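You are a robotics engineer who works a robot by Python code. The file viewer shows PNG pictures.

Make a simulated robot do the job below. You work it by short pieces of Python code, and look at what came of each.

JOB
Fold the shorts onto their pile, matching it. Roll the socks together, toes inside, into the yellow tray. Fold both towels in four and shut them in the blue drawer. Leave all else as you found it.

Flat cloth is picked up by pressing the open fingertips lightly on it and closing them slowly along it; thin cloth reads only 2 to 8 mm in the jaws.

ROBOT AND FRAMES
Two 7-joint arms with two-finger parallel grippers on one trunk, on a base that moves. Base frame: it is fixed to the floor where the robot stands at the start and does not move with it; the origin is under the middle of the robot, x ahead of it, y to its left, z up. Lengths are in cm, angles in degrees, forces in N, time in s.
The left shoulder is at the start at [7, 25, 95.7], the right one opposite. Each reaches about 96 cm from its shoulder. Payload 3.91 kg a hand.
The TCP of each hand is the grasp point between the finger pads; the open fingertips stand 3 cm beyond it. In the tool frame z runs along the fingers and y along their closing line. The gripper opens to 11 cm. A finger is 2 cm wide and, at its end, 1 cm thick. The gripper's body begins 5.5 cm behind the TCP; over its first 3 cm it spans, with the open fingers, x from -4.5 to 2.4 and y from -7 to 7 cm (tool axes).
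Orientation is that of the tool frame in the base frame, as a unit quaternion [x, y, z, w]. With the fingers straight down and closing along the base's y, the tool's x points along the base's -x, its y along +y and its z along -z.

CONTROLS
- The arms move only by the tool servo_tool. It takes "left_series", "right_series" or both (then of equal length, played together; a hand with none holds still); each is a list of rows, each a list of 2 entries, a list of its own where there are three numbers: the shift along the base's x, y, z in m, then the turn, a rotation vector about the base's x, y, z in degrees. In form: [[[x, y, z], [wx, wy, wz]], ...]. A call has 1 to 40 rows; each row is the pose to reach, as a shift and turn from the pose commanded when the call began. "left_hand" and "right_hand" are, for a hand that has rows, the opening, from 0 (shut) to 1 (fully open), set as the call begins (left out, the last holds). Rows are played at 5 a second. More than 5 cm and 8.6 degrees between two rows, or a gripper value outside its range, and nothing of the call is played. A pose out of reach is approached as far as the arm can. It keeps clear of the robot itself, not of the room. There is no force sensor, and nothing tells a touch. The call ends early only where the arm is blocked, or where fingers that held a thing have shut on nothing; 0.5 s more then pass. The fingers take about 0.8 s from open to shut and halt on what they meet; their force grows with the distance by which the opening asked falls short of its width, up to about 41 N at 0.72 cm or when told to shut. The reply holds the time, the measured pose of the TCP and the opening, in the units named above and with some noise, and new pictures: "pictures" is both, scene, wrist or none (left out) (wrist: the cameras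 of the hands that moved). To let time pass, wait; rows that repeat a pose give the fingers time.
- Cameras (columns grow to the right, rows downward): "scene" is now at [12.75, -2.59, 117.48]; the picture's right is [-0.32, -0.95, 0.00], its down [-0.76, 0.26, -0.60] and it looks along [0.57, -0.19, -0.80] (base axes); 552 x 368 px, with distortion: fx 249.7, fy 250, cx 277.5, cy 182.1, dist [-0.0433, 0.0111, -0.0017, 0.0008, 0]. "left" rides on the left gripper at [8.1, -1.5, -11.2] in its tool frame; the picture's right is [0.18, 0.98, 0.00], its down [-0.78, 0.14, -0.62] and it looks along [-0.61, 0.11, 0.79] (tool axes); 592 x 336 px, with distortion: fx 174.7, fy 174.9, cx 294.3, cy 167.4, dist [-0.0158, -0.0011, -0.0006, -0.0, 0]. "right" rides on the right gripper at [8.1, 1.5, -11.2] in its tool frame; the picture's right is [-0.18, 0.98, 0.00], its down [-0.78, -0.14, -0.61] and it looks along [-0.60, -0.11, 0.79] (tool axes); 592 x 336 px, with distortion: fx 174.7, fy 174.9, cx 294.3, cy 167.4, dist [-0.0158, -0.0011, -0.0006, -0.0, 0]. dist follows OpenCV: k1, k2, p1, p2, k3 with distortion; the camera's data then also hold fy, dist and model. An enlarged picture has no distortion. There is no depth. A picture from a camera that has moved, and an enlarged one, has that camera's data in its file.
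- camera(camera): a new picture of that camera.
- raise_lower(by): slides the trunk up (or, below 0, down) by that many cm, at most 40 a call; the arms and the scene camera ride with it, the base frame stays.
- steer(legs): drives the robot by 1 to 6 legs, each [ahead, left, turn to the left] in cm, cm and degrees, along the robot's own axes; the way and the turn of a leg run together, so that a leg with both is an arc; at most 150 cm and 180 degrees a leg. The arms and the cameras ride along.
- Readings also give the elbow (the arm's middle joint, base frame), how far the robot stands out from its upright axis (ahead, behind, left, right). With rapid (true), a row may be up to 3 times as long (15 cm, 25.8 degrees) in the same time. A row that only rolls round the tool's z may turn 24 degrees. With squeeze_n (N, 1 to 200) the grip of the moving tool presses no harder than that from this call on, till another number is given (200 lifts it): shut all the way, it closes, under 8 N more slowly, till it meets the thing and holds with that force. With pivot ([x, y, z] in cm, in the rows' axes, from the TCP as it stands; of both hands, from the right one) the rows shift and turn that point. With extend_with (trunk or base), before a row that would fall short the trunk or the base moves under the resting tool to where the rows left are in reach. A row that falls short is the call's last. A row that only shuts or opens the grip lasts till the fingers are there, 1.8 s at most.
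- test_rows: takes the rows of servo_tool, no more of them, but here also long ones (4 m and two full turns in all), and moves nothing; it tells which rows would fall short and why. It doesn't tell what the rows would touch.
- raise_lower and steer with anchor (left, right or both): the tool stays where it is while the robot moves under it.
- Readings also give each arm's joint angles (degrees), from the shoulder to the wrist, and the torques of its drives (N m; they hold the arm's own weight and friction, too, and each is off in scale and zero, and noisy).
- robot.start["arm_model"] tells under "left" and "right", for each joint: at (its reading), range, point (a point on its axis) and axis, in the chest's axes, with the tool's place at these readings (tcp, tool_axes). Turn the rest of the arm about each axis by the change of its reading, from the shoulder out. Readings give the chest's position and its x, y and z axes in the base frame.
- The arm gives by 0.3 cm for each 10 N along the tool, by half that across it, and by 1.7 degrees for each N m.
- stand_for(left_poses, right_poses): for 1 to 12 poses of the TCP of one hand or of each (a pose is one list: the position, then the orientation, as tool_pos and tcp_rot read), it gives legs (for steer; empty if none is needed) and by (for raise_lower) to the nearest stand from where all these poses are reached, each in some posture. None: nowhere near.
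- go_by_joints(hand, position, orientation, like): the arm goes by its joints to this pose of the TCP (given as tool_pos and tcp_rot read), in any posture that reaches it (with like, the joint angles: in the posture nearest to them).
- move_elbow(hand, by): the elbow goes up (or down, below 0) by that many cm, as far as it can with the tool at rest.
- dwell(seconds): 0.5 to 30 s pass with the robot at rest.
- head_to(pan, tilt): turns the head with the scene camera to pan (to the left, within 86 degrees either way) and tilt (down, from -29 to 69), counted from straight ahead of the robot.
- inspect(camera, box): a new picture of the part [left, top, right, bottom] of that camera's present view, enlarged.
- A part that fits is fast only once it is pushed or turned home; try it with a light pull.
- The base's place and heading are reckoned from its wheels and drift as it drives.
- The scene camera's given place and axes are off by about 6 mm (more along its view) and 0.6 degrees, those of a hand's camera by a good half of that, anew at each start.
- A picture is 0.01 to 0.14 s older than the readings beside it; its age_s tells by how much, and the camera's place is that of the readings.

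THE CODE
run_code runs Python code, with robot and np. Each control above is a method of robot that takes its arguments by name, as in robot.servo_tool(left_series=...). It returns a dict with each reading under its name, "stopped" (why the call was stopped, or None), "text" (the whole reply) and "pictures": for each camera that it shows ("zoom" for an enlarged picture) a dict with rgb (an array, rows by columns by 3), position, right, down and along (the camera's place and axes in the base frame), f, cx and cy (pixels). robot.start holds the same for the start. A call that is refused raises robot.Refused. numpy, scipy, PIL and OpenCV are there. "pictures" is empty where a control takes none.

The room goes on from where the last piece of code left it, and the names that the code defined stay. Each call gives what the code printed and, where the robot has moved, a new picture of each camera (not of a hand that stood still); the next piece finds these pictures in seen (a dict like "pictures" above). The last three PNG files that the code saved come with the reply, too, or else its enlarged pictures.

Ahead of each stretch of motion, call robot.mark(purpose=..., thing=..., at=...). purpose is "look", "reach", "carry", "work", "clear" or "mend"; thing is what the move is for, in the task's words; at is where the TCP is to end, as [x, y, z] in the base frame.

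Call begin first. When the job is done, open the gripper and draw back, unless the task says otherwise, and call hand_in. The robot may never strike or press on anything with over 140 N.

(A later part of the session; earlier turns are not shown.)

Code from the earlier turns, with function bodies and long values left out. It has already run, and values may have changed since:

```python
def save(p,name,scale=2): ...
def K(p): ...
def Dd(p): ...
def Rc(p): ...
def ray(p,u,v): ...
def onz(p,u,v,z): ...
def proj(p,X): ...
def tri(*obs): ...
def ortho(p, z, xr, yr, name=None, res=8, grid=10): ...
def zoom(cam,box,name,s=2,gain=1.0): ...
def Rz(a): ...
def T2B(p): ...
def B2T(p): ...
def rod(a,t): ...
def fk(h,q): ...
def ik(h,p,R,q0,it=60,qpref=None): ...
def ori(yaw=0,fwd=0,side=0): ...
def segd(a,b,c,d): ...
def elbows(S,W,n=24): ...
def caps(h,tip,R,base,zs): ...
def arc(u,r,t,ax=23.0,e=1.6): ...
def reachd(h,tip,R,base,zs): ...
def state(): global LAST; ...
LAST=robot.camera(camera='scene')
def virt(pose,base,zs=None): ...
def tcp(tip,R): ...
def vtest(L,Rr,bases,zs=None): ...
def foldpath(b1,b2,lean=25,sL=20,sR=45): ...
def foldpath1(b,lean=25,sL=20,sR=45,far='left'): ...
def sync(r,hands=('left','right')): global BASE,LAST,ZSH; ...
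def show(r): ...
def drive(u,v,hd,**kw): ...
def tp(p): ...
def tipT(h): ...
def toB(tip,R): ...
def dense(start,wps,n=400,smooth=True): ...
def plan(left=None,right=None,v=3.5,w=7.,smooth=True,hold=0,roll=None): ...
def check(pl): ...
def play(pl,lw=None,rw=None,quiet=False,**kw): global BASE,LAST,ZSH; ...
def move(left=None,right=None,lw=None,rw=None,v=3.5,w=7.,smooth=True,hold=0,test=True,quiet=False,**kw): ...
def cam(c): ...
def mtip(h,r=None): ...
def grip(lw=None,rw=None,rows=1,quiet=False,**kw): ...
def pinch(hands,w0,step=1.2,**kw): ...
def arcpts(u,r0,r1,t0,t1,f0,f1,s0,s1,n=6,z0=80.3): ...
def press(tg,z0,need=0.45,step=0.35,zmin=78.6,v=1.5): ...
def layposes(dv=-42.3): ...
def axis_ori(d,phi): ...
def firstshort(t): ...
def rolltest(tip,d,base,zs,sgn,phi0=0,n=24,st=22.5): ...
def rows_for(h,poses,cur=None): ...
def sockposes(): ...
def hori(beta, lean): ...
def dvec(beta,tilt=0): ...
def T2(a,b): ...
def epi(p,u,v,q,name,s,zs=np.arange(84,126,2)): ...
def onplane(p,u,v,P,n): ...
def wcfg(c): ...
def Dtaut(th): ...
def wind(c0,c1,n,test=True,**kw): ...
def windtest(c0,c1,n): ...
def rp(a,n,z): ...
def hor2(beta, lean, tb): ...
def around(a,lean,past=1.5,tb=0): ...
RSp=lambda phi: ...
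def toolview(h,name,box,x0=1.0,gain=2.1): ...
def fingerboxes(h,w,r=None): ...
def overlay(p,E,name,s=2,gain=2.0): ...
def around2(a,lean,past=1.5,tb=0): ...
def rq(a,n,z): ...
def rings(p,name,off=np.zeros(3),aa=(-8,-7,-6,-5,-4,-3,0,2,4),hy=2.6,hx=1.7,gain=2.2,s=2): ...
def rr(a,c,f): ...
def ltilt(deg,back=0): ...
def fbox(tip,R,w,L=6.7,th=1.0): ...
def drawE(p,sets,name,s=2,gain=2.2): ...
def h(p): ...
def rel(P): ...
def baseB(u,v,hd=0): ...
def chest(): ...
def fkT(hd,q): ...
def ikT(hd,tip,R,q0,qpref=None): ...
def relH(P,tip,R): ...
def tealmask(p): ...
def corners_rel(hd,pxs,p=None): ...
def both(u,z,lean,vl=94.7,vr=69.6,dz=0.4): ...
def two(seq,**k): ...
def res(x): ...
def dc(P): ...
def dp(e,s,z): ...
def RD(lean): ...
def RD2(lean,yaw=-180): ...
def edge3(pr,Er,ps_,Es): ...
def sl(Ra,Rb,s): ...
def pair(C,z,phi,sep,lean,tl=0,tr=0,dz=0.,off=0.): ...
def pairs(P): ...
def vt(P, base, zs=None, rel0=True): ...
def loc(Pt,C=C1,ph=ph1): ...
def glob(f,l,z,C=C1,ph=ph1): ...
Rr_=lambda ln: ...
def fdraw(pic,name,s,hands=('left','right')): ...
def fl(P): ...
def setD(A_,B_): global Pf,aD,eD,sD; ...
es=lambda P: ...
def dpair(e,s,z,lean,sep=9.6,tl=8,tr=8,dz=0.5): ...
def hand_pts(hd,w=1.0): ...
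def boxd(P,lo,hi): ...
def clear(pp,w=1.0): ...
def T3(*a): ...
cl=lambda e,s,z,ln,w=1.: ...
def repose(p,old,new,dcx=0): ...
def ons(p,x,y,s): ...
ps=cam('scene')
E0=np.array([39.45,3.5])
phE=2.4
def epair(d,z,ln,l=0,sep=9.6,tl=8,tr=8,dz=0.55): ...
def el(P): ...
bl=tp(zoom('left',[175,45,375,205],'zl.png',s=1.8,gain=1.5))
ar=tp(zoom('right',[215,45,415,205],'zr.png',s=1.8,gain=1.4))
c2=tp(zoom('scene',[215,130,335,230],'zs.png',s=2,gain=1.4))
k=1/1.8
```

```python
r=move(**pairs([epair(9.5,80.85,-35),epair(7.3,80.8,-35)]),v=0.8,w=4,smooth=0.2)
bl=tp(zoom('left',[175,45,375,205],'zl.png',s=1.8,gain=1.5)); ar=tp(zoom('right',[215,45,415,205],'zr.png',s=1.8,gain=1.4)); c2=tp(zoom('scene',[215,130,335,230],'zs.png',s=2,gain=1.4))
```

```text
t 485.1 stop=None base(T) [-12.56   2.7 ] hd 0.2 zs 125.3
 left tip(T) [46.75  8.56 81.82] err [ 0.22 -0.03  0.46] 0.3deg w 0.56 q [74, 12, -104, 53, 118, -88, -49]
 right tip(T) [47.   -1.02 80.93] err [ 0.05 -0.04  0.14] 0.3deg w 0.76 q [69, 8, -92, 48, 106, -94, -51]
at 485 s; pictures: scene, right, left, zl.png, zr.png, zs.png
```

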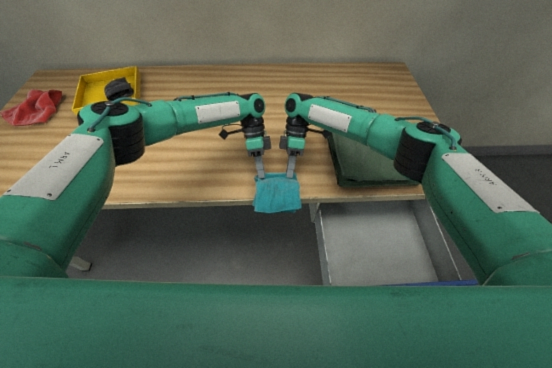

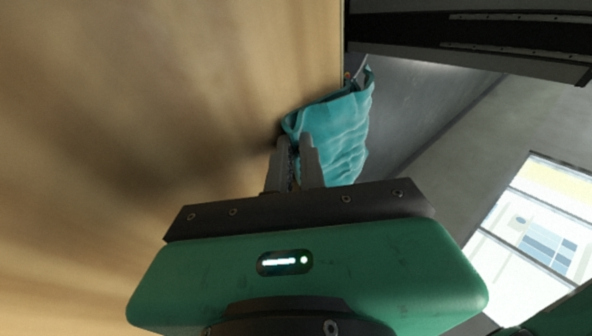

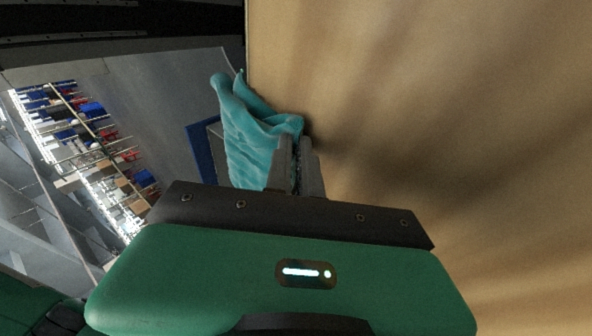

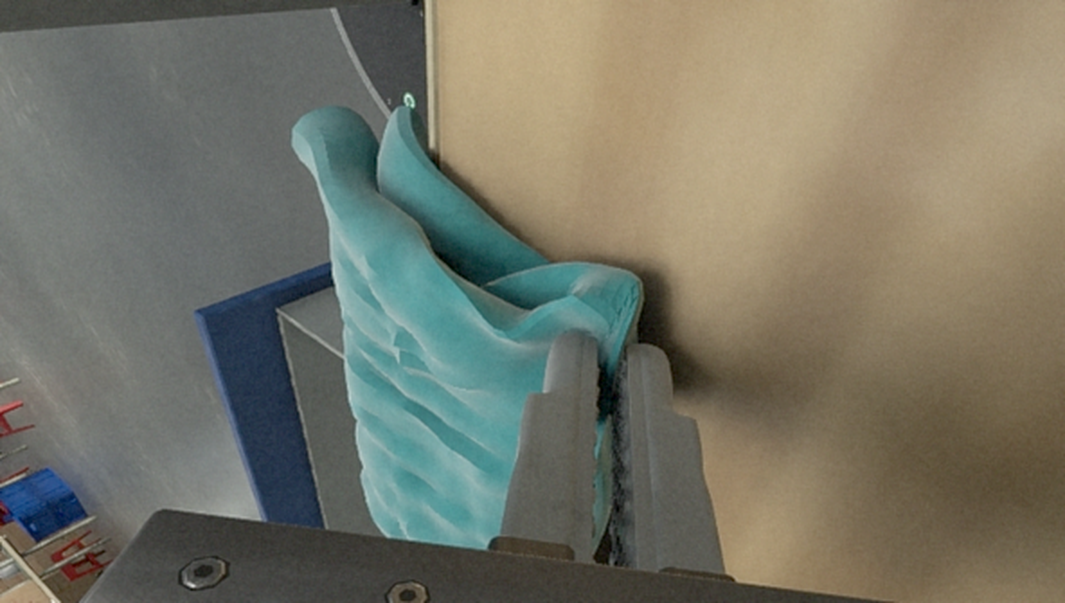

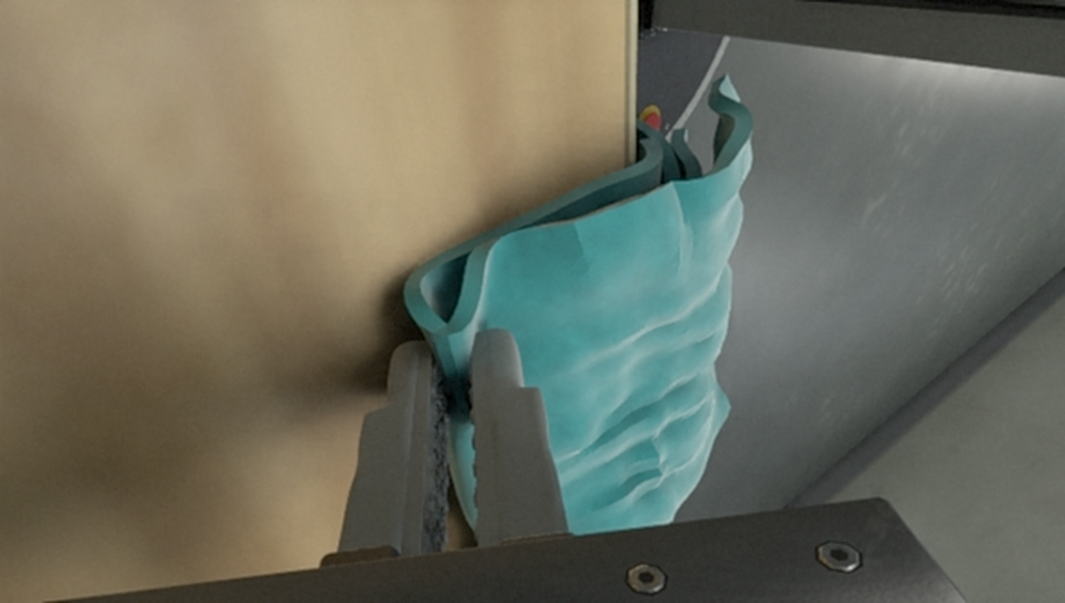

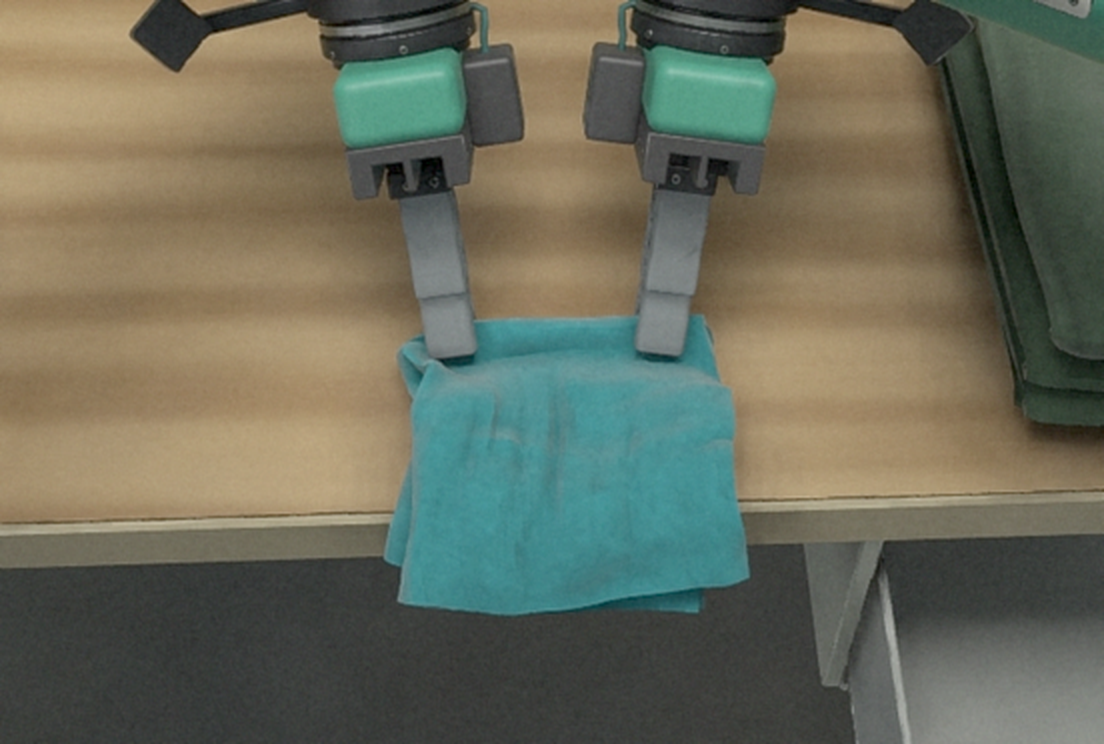

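```python
eR=lambda d,z,ln,l=0,tr=8: epair(d,z,ln,l,tr=tr)[1]
eL=lambda d,z,ln,l=0,tl=8: epair(d,z,ln,l,tl=tl)[0]
robot.mark(purpose="reach",thing="teal towel",at=list(T2B(eR(-0.6,78.5,95)[0])))
wp=[eR(9.5,85.5,-33),eR(3,90,0,-1),eR(-6,86,50,-1.5),eR(-9,79.5,90,-0.5)]
print(check(plan(right=wp,v=3.5,w=8)))
r=move(right=[eR(7.7,81.4,-35)],rw=2.2,hold=2,quiet=True,squeeze_n=200)
r=move(right=wp[:1],v=2.5,quiet=True)
r=move(right=wp[1:],rw=6.0,v=3.5,w=8)
ar=tp(zoom('right',[175,65,415,215],'zr.png',s=1.8,gain=1.5)); c2=tp(zoom('scene',[215,150,335,250],'zs.png',s=2,gain=1.4))
```

```text
every row is in reach
t 491.0 stop=None base(T) [-12.56   2.7 ] hd 0.2 zs 125.3
 left tip(T) [46.72  8.57 81.81] err [ 0.19 -0.03  0.45] 0.4deg w 0.56 q [75, 12, -105, 52, 119, -88, -49]
 right tip(T) [30.59 -2.24 79.49] err [-0.09 -0.07 -0.02] 0.2deg w 5.96 q [40, 25, -120, 104, -61, -97, 25]
at 491 s; pictures: scene, right, zr.png, zs.png
```

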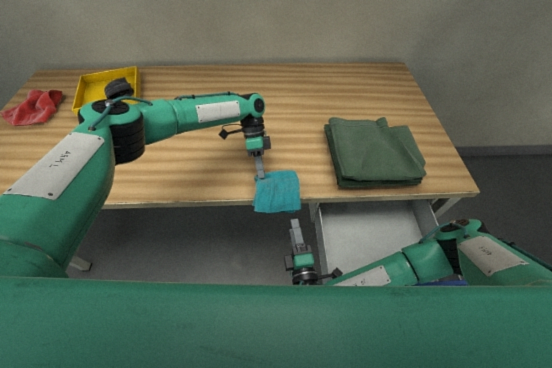

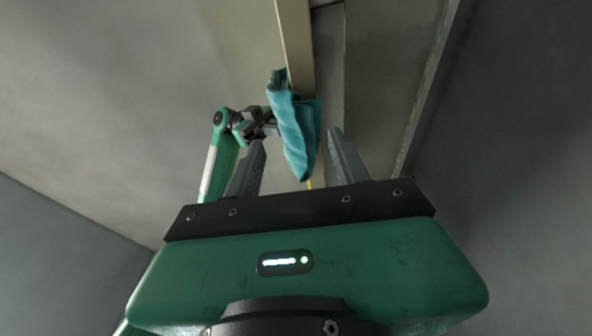

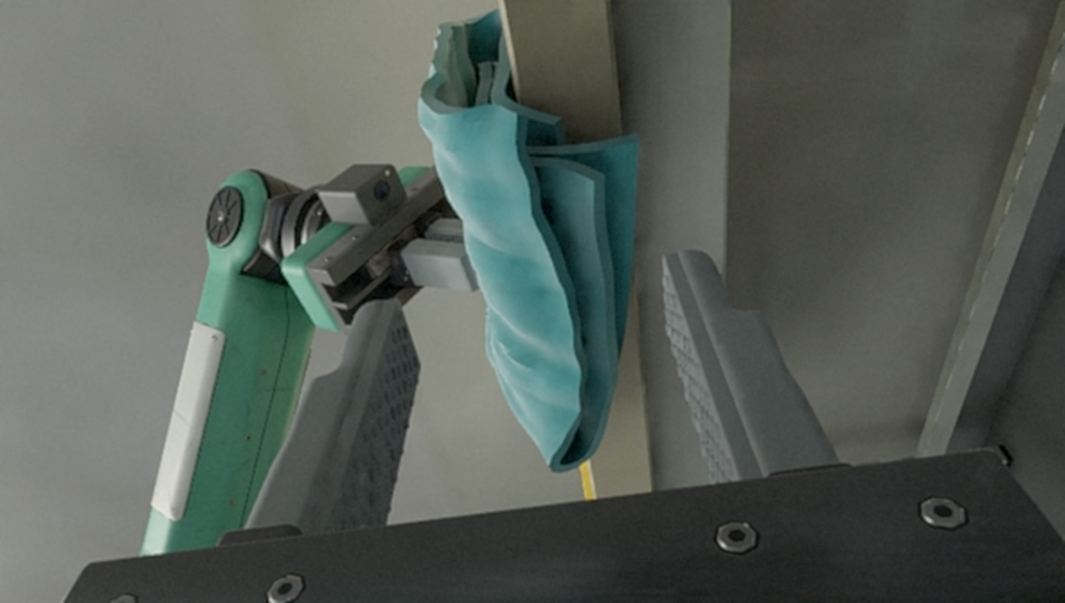

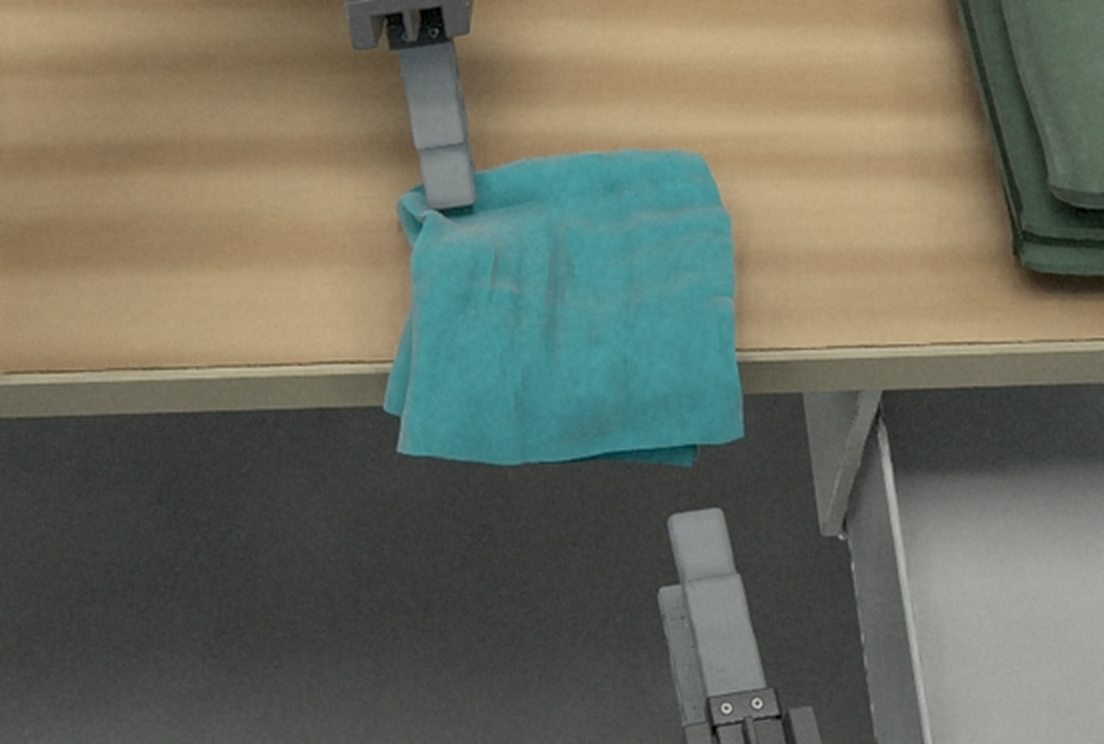

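```python
k=1/1.8
def onl(p,x,y,l):
    o=p['position']; d=onz(p,x,y,o[2]-10)-o
    if d@p['along']<0: d=-d
    n=Rz(phE).apply([0,1,0]); t=(l-(o-np.r_[E0,0])@n)/(d@n); return o+t*d
print('top',el(T3((ar,520*k,116*k),(c2,744/2,436/2))),'2nd',el(T3((ar,603*k,178*k),(c2,693/2,465/2))),'3rd',el(T3((ar,638*k,137*k),(c2,697/2,458/2))),'tubeL',el(T3((ar,556*k,470*k),(c2,398/2,452/2))))
for l in (-6.5,-7,-7.5): print(l,'bottom corner',el(onl(ar,560*k,120*k,l)),'bend',el(onl(ar,505*k,97*k,l)),'3rd',el(onl(ar,638*k,137*k,l)),'table top edge',el(onl(ar,515*k,85*k,l)))
def ond(p,x,y,dd):
    o=p['position']; d=onz(p,x,y,o[2]-10)-o; n=Rz(phE).apply([1,0,0]); t=(dd-(o-np.r_[E0,0])@n)/(d@n); return o+t*d
print([el(ond(ar,x*k,y*k,0)) for x,y in [(503,10),(514,80),(611,10),(620,130),(650,480),(590,480)]])
a3=tp(zoom('right',[275,70,335,115],'zr.png',s=2,gain=1.6))
print(LAST['right_elbow'],B2T(LAST['right_elbow']),[np.round(x,1) for x in fkT('right',LAST['right_joint angles'])[2]])
```

```text
top [-3.62 -7.63 79.09] 2nd [-3.87 -5.61 77.11] 3rd [-2.88 -6.01 75.93] tubeL [-4.35  6.43 80.23]
-6.5 bottom corner [-1.47 -6.5  78.11] bend [ 1.01 -6.5  79.78] 3rd [-3.45 -6.5  76.05] table top edge [ 1.85 -6.5  79.45]
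-7 bottom corner [-2.63 -7.   78.09] bend [-0.29 -7.   79.68] 3rd [-4.5  -7.   76.15] table top edge [ 0.5  -7.   79.36]
-7.5 bottom corner [-3.78 -7.5  78.08] bend [-1.58 -7.5  79.57] 3rd [-5.54 -7.5  76.26] table top edge [-0.84 -7.5  79.27]
[array([ 0.  , -9.28, 79.27]), array([-0.  , -7.34, 79.33]), array([-0.  , -8.72, 76.23]), array([-0.  , -5.19, 76.27]), array([ 0.  , 13.23, 76.26]), array([-0.  , 12.61, 79.27])]
[28.0, -31.09, 96.61] [ 18.15 -37.7   96.61] [array([ -5.1, -14.8, 125.3]), array([ -5.1, -22.3, 125.3]), array([  2. , -27.4, 117.1]), array([ 18.2, -37.7,  96.6]), array([ 15.9, -27.9,  90. ]), array([ 8.8, -6.2, 79.5]), array([14.2, -5.2, 79.6])]
at 491 s; pictures: zr.png
```

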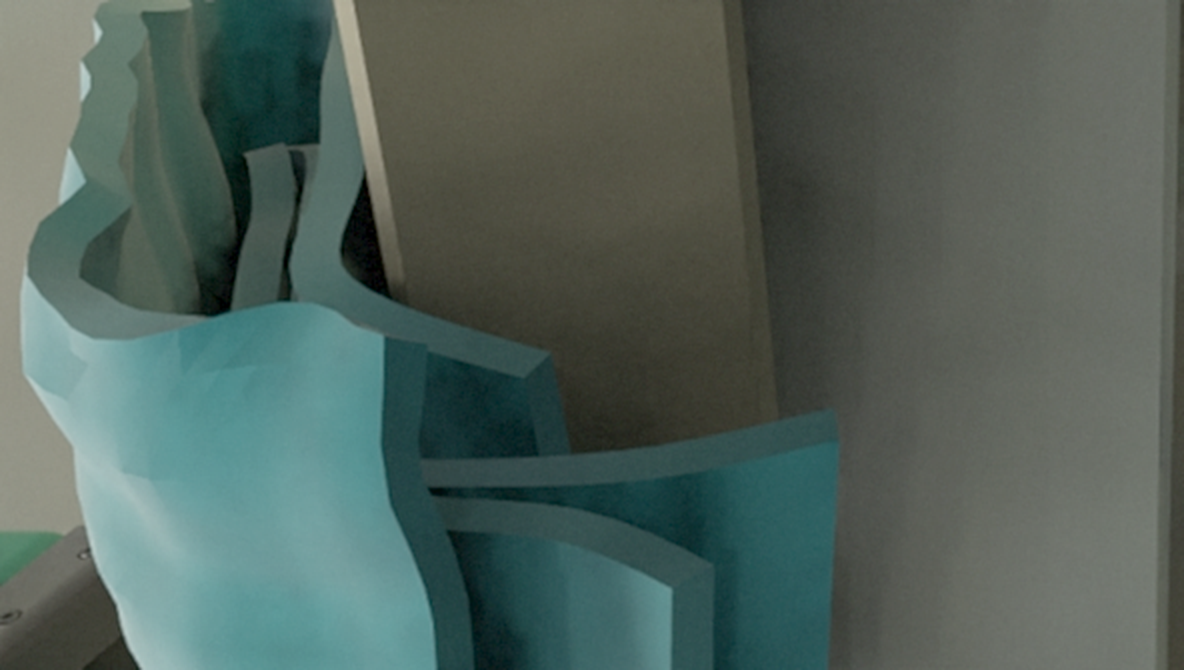

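```python
r=move(right=[eR(-6.5,78.9,80,0.2),eR(-0.7,78.8,80,0.3)],rw=8.6,v=2,w=6,quiet=True)
a3=tp(zoom('right',[195,65,395,215],'zr0.png',s=1.6,gain=1.6))
print(el(mtip('right')),r['right_joint torques'],[np.round(x,1) for x in fkT('right',LAST['right_joint angles'])[2]][3:6])
```

```text
[-0.66 -4.56 78.74] [17.18, 3.0, 5.63, 6.52, -0.99, -0.56, 0.04] [array([ 21. , -37.9,  99.2]), array([ 20.8, -27.7,  92.9]), array([17.5, -4.9, 82.7])]
at 493 s; pictures: scene, right, zr0.png
```

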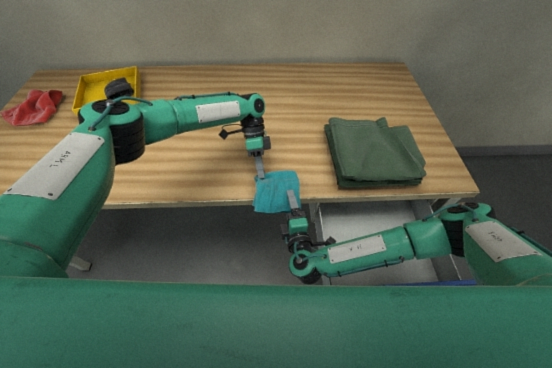

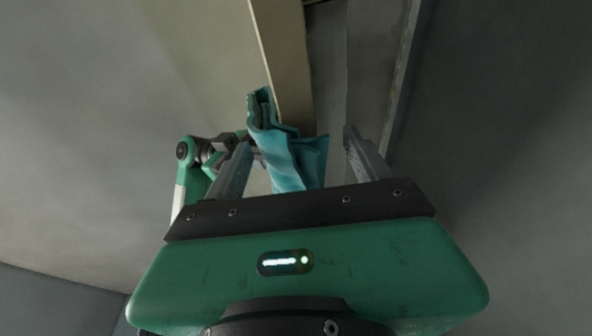

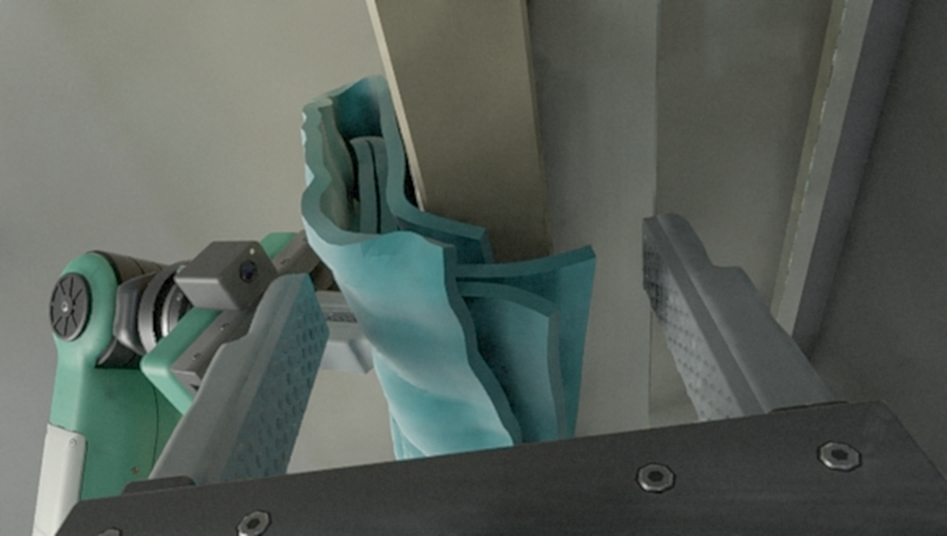

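```python
k=1/1.6
print('3rd corner',el(T3((a3,591*k,247*k),(ar,638/1.8,137/1.8))),'bottom',el(T3((a3,486*k,230*k),(ar,560/1.8,120/1.8))),'2nd',el(T3((a3,556*k,313*k),(ar,603/1.8,178/1.8))),'top',el(T3((a3,447*k,249*k),(ar,520/1.8,116/1.8))))
for l in (-5.7,-6.0):
    print('3rd',[el(onl(a3,x*k,y*k,l))[[0,2]] for x,y in [(372,215),(457,270),(520,266),(560,258),(591,249)]])
print('2nd',[el(onl(a3,x*k,y*k,-5.6))[[0,2]] for x,y in [(457,287),(510,292),(556,313)]])
print([el(ond(a3,x*k,y*k,0)) for x,y in [(370,5),(420,200),(527,5),(551,245)]])
```

```text
3rd corner [-2.72 -6.14 75.98] bottom [-1.67 -6.59 78.1 ] 2nd [-4.1  -5.79 77.19] top [-3.71 -7.76 79.12]
3rd [array([ 1.87, 80.77]), array([-1.64, 78.96]), array([-2.13, 77.53]), array([-2.24, 76.59]), array([-2.22, 75.83])]
3rd [array([ 1.34, 80.73]), array([-2.05, 78.98]), array([-2.53, 77.59]), array([-2.63, 76.69]), array([-2.61, 75.96])]
2nd [array([-2.15, 79.08]), array([-2.83, 77.96]), array([-3.92, 77.2 ])]
[array([  0.  , -11.16,  79.32]), array([ 0.  , -6.82, 79.38]), array([  0.  , -10.44,  76.23]), array([-0.  , -4.48, 76.25])]
at 493 s; pictures: none, as the robot has not moved
```

```python
r=move(right=[eR(2.1,78.9,80,0.3),eR(2.0,79.45,80,0.3),eR(0.15,80.15,80,0.3)],v=0.9,smooth=0.2,quiet=True)
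a3=tp(zoom('right',[195,65,395,215],'zr0.png',s=1.6,gain=1.6)); print(el(mtip('right')))
r=move(right=[eR(-0.7,80.05,80,0.3)],v=0.3,rw=0,squeeze_n=7.5,hold=3,quiet=True); print(r['right_gripper_width'])
r=grip(rw=0,squeeze_n=24)
a4=tp(zoom('right',[235,75,355,195],'zr.png',s=1.8,gain=1.6)); c2=tp(zoom('scene',[215,150,335,250],'zs.png',s=2,gain=1.4))
```

```text
[ 0.13 -4.53 80.16]
5.88
t 497.6 stop=None base(T) [-12.56   2.7 ] hd 0.2 zs 125.3
 left tip(T) [46.72  8.57 81.81] err [ 0.19 -0.03  0.45] 0.3deg w 0.56 q [75, 12, -105, 53, 119, -88, -49]
 right tip(T) [38.89 -1.11 80.04] err [-0.05 -0.08 -0.03] 0.3deg w 1.80 q [47, 26, -113, 105, -45, -85, 24]
at 498 s; pictures: scene, right, zr0.png, zr.png, zs.png
```

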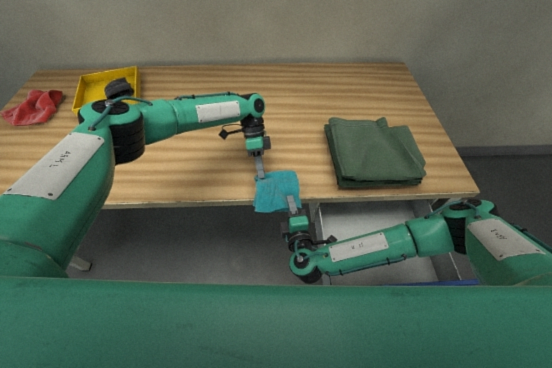

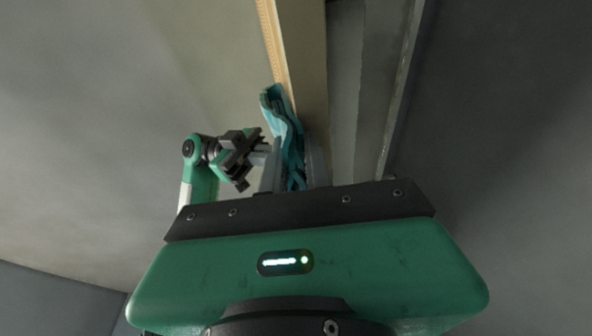

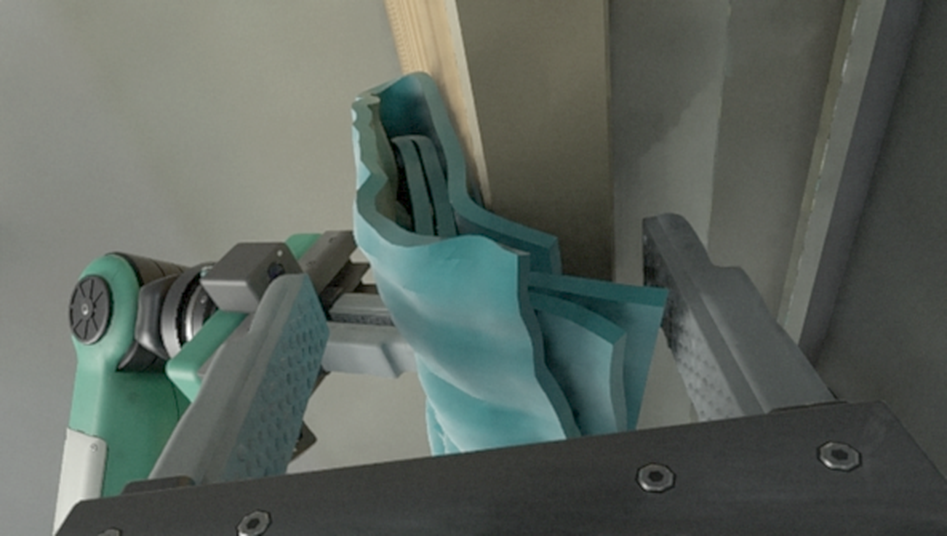

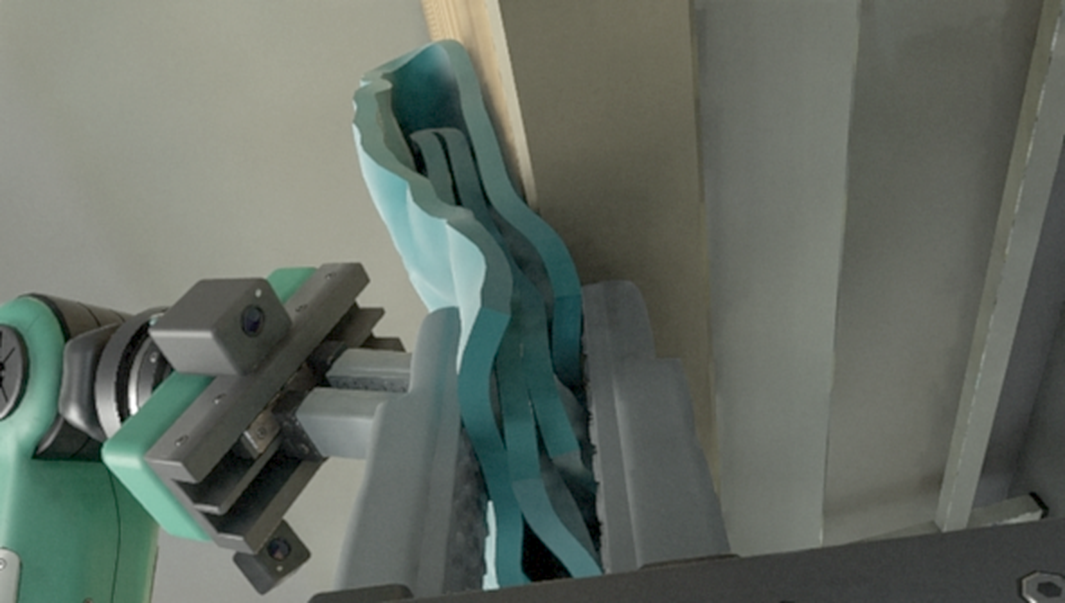

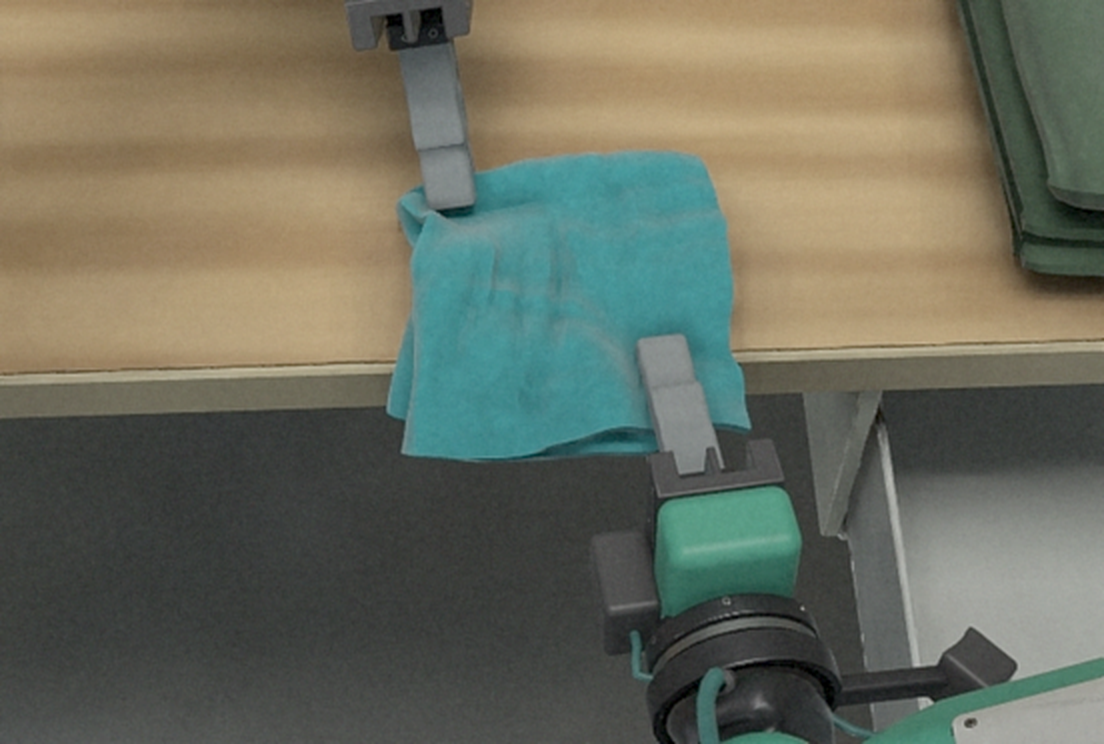

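```python
robot.mark(purpose="reach",thing="teal towel",at=list(T2B(eL(-0.7,80,80)[0])))
wp=[eL(9.5,85.5,-33),eL(3,90,0,1.5),eL(-6,86,48,3),eL(-8,79.7,80,0.8)]
print(check(plan(left=wp,v=3.5,w=8)))
r=move(left=[eL(7.7,81.6,-35)],lw=2.2,hold=2,quiet=True,squeeze_n=200); print(r['right_gripper_width'])
r=move(left=wp[:1],v=2.5,quiet=True)
r=move(left=wp[1:],lw=8.0,v=3.5,w=8)
bl=tp(zoom('left',[175,55,415,205],'zl.png',s=1.8,gain=1.5)); c2=tp(zoom('scene',[215,150,335,250],'zs.png',s=2,gain=1.4)); fdraw(c2,'zs.png',2)
a4=tp(zoom('right',[235,75,355,195],'zr.png',s=1.4,gain=1.6))
```

```text
every row is in reach
1.36
t 504.2 stop=None base(T) [-12.56   2.7 ] hd 0.2 zs 125.2
 left tip(T) [31.2   8.75 80.23] err [-0.03 -0.01 -0.03] 0.2deg w 7.96 q [52, 21, -129, 111, -41, -105, 30]
 right tip(T) [38.89 -1.14 80.09] err [-0.06 -0.11  0.02] 0.4deg w 1.36 q [47, 26, -113, 105, -45, -85, 24]
at 504 s; pictures: scene, left, zl.png, zs.png, zr.png
```

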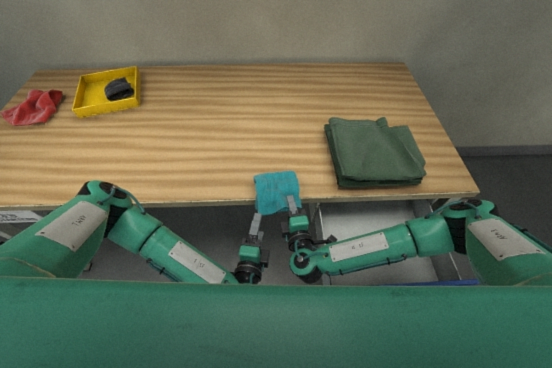

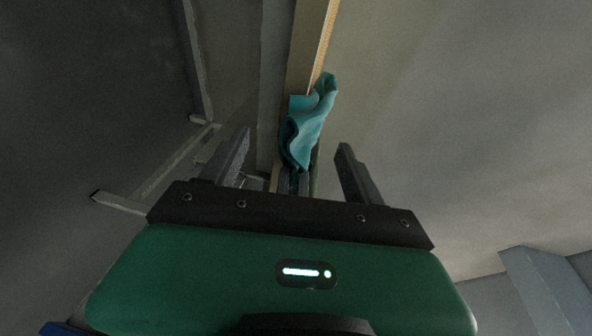

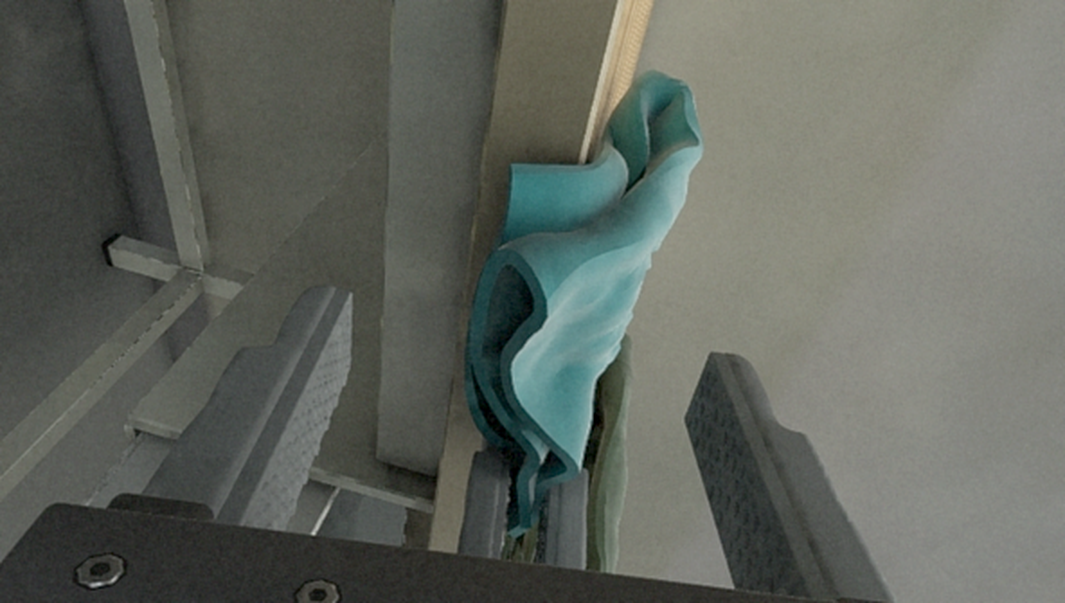

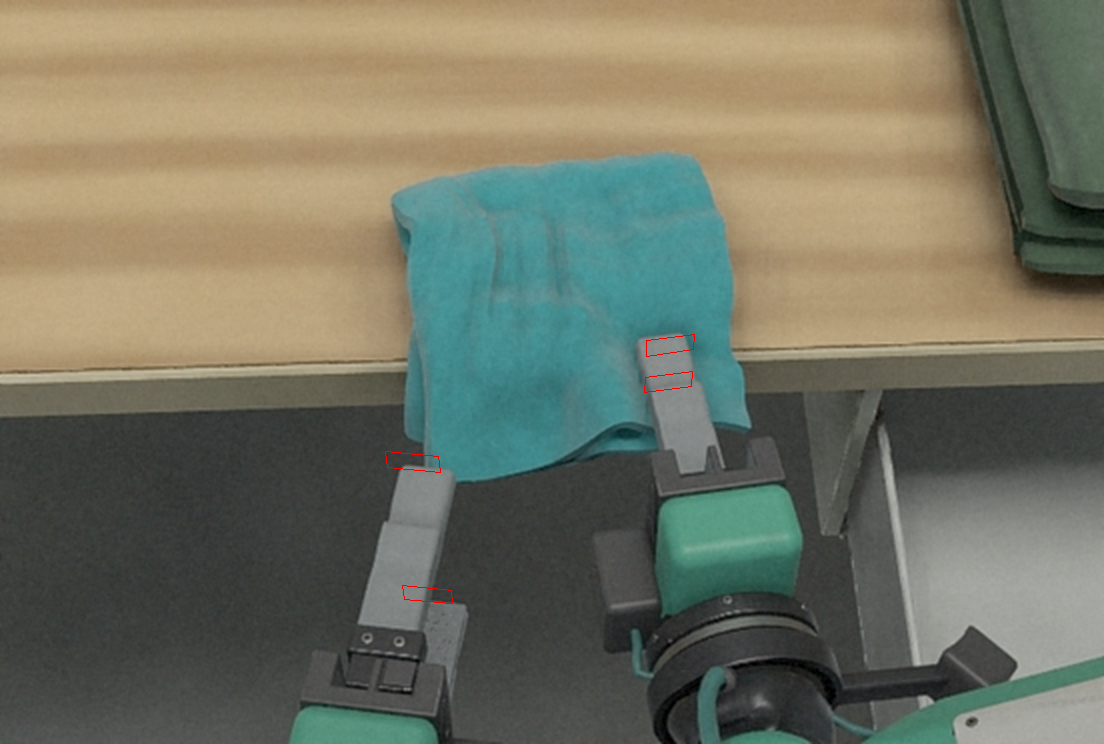

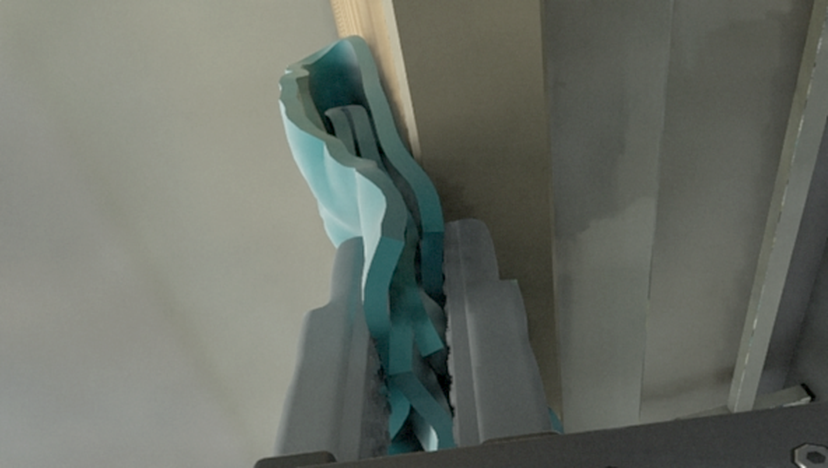

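```python
k=1/1.8
print([el(ond(bl,x*k,y*k,0)) for x,y in [(617,5),(582,155),(505,5),(478,230)]])
for l in (6.2,6.6,7.0): print(l,'bottom tube',[el(onl(bl,x*k,y*k,l))[[0,2]] for x,y in [(511,165),(585,165),(612,140)]],'top tube',[el(onl(bl,x*k,y*k,l-0.9))[[0,2]] for x,y in [(497,248),(600,228),(690,160)]])
print('scene',el(onz(c2,405/2,436/2,77.5)),el(onz(c2,430/2,480/2,78.5)),el(onz(c2,392/2,200/2,81.5)),el(onz(c2,695/2,155/2,81)))
print('mid sag',[el(onl(bl,x*k,y*k,l)) for x,y,l in [(466,380,0),(466,380,2)]])
```

```text
[array([-0.  , 11.19, 80.05]), array([-0.  ,  7.25, 80.05]), array([ 0.  , 10.54, 77.14]), array([ 0.  ,  3.97, 77.25])]
6.2 bottom tube [array([ 0.44, 77.93]), array([ 1.89, 80.14]), array([ 4.59, 80.76])] top tube [array([-3.11, 78.43]), array([-0.29, 81.15]), array([ 7.11, 83.88])]
6.6 bottom tube [array([-0.47, 78.06]), array([ 0.92, 80.18]), array([ 3.5 , 80.77])] top tube [array([-3.8 , 78.53]), array([-1.09, 81.15]), array([ 6.02, 83.77])]
7.0 bottom tube [array([-1.38, 78.19]), array([-0.05, 80.21]), array([ 2.41, 80.78])] top tube [array([-4.49, 78.63]), array([-1.9 , 81.15]), array([ 4.93, 83.66])]
scene [-2.38  6.5  77.5 ] [-4.96  5.37 78.5 ] [ 6.93  6.91 81.5 ] [ 9.25 -6.33 81.  ]
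mid sag [array([-2.93,  0.  , 78.08]), array([-5.25,  2.  , 78.46])]
at 504 s; pictures: none, as the robot has not moved
```

```python
r=move(left=[eL(-4,80.05,80,0.2),eL(0.1,80.1,80,0.1)],v=2,quiet=True); print(el(mtip('left')))
r=move(left=[eL(-0.7,80.2,80,0.1)],v=0.25,lw=0,squeeze_n=24,hold=4)
bl=tp(zoom('left',[235,65,365,205],'zl.png',s=1.8,gain=1.6)); c2=tp(zoom('scene',[215,150,335,250],'zs.png',s=2,gain=1.4))
```

```text
[ 0.13  4.88 80.59]
t 510.2 stop=None base(T) [-12.56   2.7 ] hd 0.2 zs 125.3
 left tip(T) [38.54  8.36 80.7 ] err [-0.01 -0.02 -0.07] 0.4deg w 1.12 q [51, 25, -118, 106, -40, -93, 27]
 right tip(T) [38.89 -1.14 80.09] err [-0.06 -0.11  0.02] 0.4deg w 1.36 q [47, 26, -113, 105, -45, -85, 24]
at 510 s; pictures: scene, left, zl.png, zs.png
```

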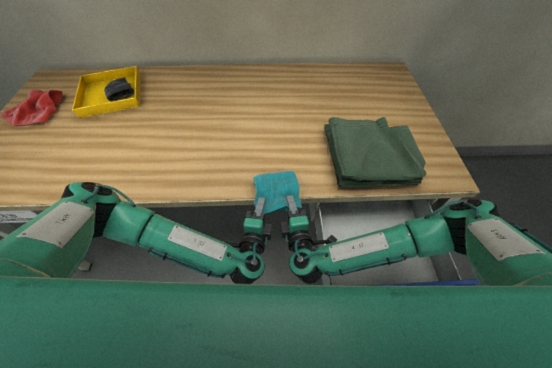

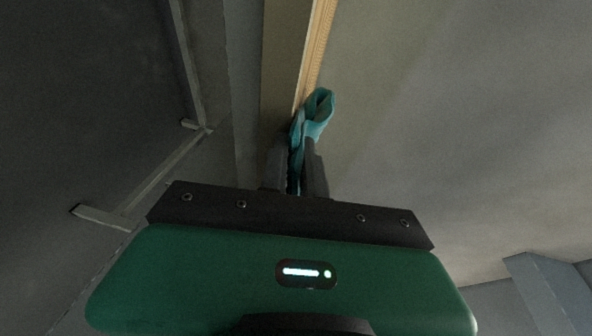

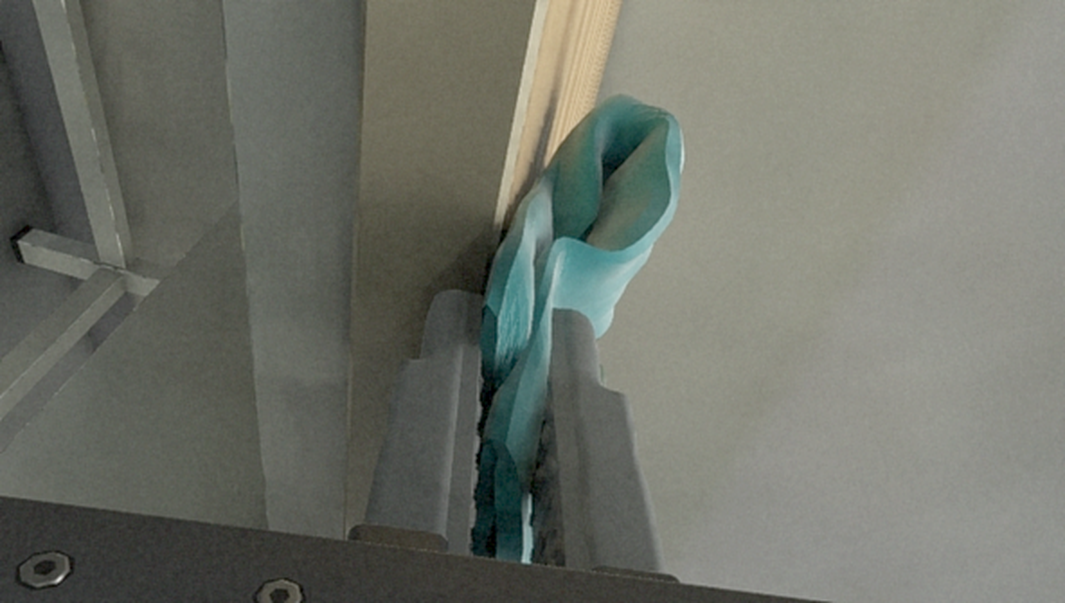

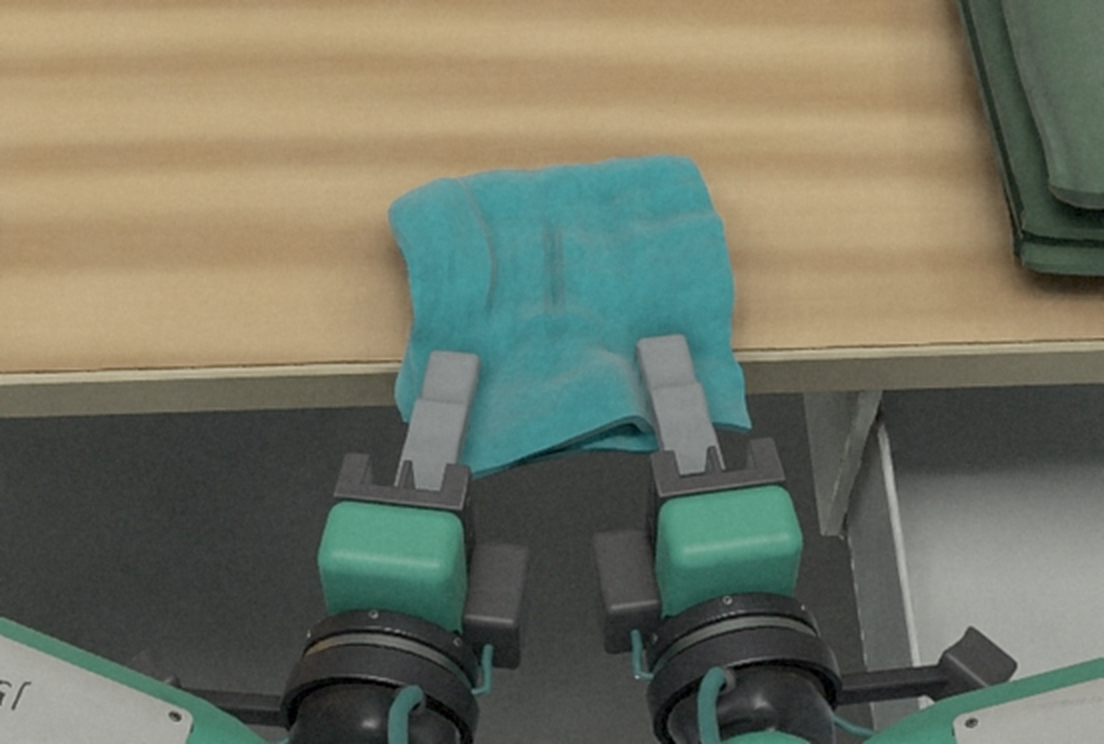

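```python
SD=[(12,93,58),(18,84,56),(21.5,76.5,57),(26,71.3,57),(25,67,49),(22.5,63,41)]
for e,z,ln in SD: print(e,z,ln,cl(e,-7.5,z,ln))
for base in [(-20.6,-32,0),(-19,-34,0)]: print(vt([dpair(e,-7.5,z,ln,10.1) for e,z,ln in SD],base)[:300])
P=[epair(-1,82.5,78,0.2,9.9),epair(-2.5,88,70,0,10.1),epair(-5,94,60,-4,10.1)]
print(check(plan(**pairs(P),v=2.5,w=6)))
```

```text
12 93 58 {'left': [16.9, 19.8, 27.8, 27.0], 'right': [16.4, 19.5, 37.4, 22.2]}
18 84 56 {'left': [10.4, 9.8, 20.0, 20.3], 'right': [10.0, 9.5, 33.1, 13.7]}
21.5 76.5 57 {'left': [6.0, 4.4, 13.9, 16.6], 'right': [5.7, 4.4, 30.9, 6.6]}
26 71.3 57 {'left': [5.3, 2.0, 10.9, 15.4], 'right': [4.8, 2.3, 30.3, 3.4]}
25 67 49 {'left': [4.4, 4.0, 10.1, 15.3], 'right': [4.0, 4.0, 29.8, 1.7]}
22.5 63 41 {'left': [3.0, 5.7, 9.6, 14.8], 'right': [2.7, 6.0, 29.3, 0.0]}
every row is in reach
every row is in reach
every row is in reach
at 510 s; pictures: scene
```

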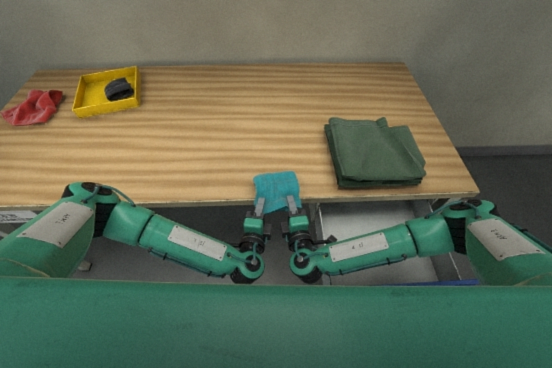

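```python
def hand_pts(hd,w=1.0):
    P=[]
    for x in (-1,1):
        for y in (-1,1):
            P+=[[x,y*(w/2+1),0],[x*1.2,y*(w/2+1.8),-3],[x*1.2,y*(w/2+2.4),-8.5]]
            for zz in (-8.5,-10,-12,-14.5): P+=[[x*2.5,y*5.9,zz]]
    for zz in np.arange(-14.5,-20,-1.5):
        for a in np.radians(np.arange(0,360,30)): P.append([4.*np.cos(a),4.*np.sin(a),zz])
    for a in np.radians(np.arange(0,360,30)):
        for b in np.radians(np.arange(-75,90,25)): P.append([6*np.cos(a)*np.cos(b),6*np.sin(a)*np.cos(b),-22+6*np.sin(b)])
    sg=-1 if hd=='left' else 1; o=np.array([8.1,1.5*sg,-14.2]); al=np.array([-.6,-.11*sg,.79]); rt=np.array([-.18*sg,.98,0]); dn=np.array([-.78,-.14*sg,-.61])
    for a in (-3,-1.5,0.2):
        for b in (-2.4,0,2.4):
            for c in (-2.2,0,2.2): P.append(o+a*al+b*rt+c*dn)
    for x in np.arange(3,8.1,1):
        for y in (-1.2,1.2): P.append([x,y+x/8*1.5*sg,-14.8])
    return np.array(P)
for e,z,ln in SD[3:]: print(e,z,ln,cl(e,-7,z,ln),cl(e,8.5,z,ln))
robot.mark(purpose="carry",thing="teal towel",at=list(T2B(dp(22.5,-7,63))))
r=move(**pairs(P),v=2.5,w=6,quiet=True)
r=drive(-20.6,-34,0)
c2=tp(zoom('scene',[150,130,420,300],'zs.png',s=2,gain=1.3))
```

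```text
26 71.3 57 {'left': [4.0, 2.0, 9.7, 15.9], 'right': [3.6, 2.3, 29.8, 3.8]} {'left': [4.0, 2.0, 2.5, 31.3], 'right': [3.6, 2.3, 14.3, 10.8]}
25 67 49 {'left': [3.3, 4.0, 8.7, 15.8], 'right': [3.1, 4.0, 29.8, 2.4]} {'left': [3.3, 4.0, 1.9, 31.3], 'right': [3.1, 4.0, 14.3, 10.0]}
22.5 63 41 {'left': [2.1, 5.7, 8.1, 15.8], 'right': [2.1, 6.0, 29.4, 0.7]} {'left': [2.1, 5.7, 1.5, 31.0], 'right': [2.1, 6.0, 14.2, 9.4]}
t 515.2 stop=None base(T) [-20.14 -34.78] hd 1.2 zs 125.2
 left tip(T) [ 26.65 -32.62  94.62] err [0. 0. 0.] 0.0deg w 1.12 q [60, 23, -103, 132, -7, -102, 10]
 right tip(T) [ 27.09 -42.4   93.96] err [0. 0. 0.] 0.0deg w 1.12 q [59, 39, -104, 138, -11, -89, 8]
at 515 s; pictures: scene, right, left, zs.png
```

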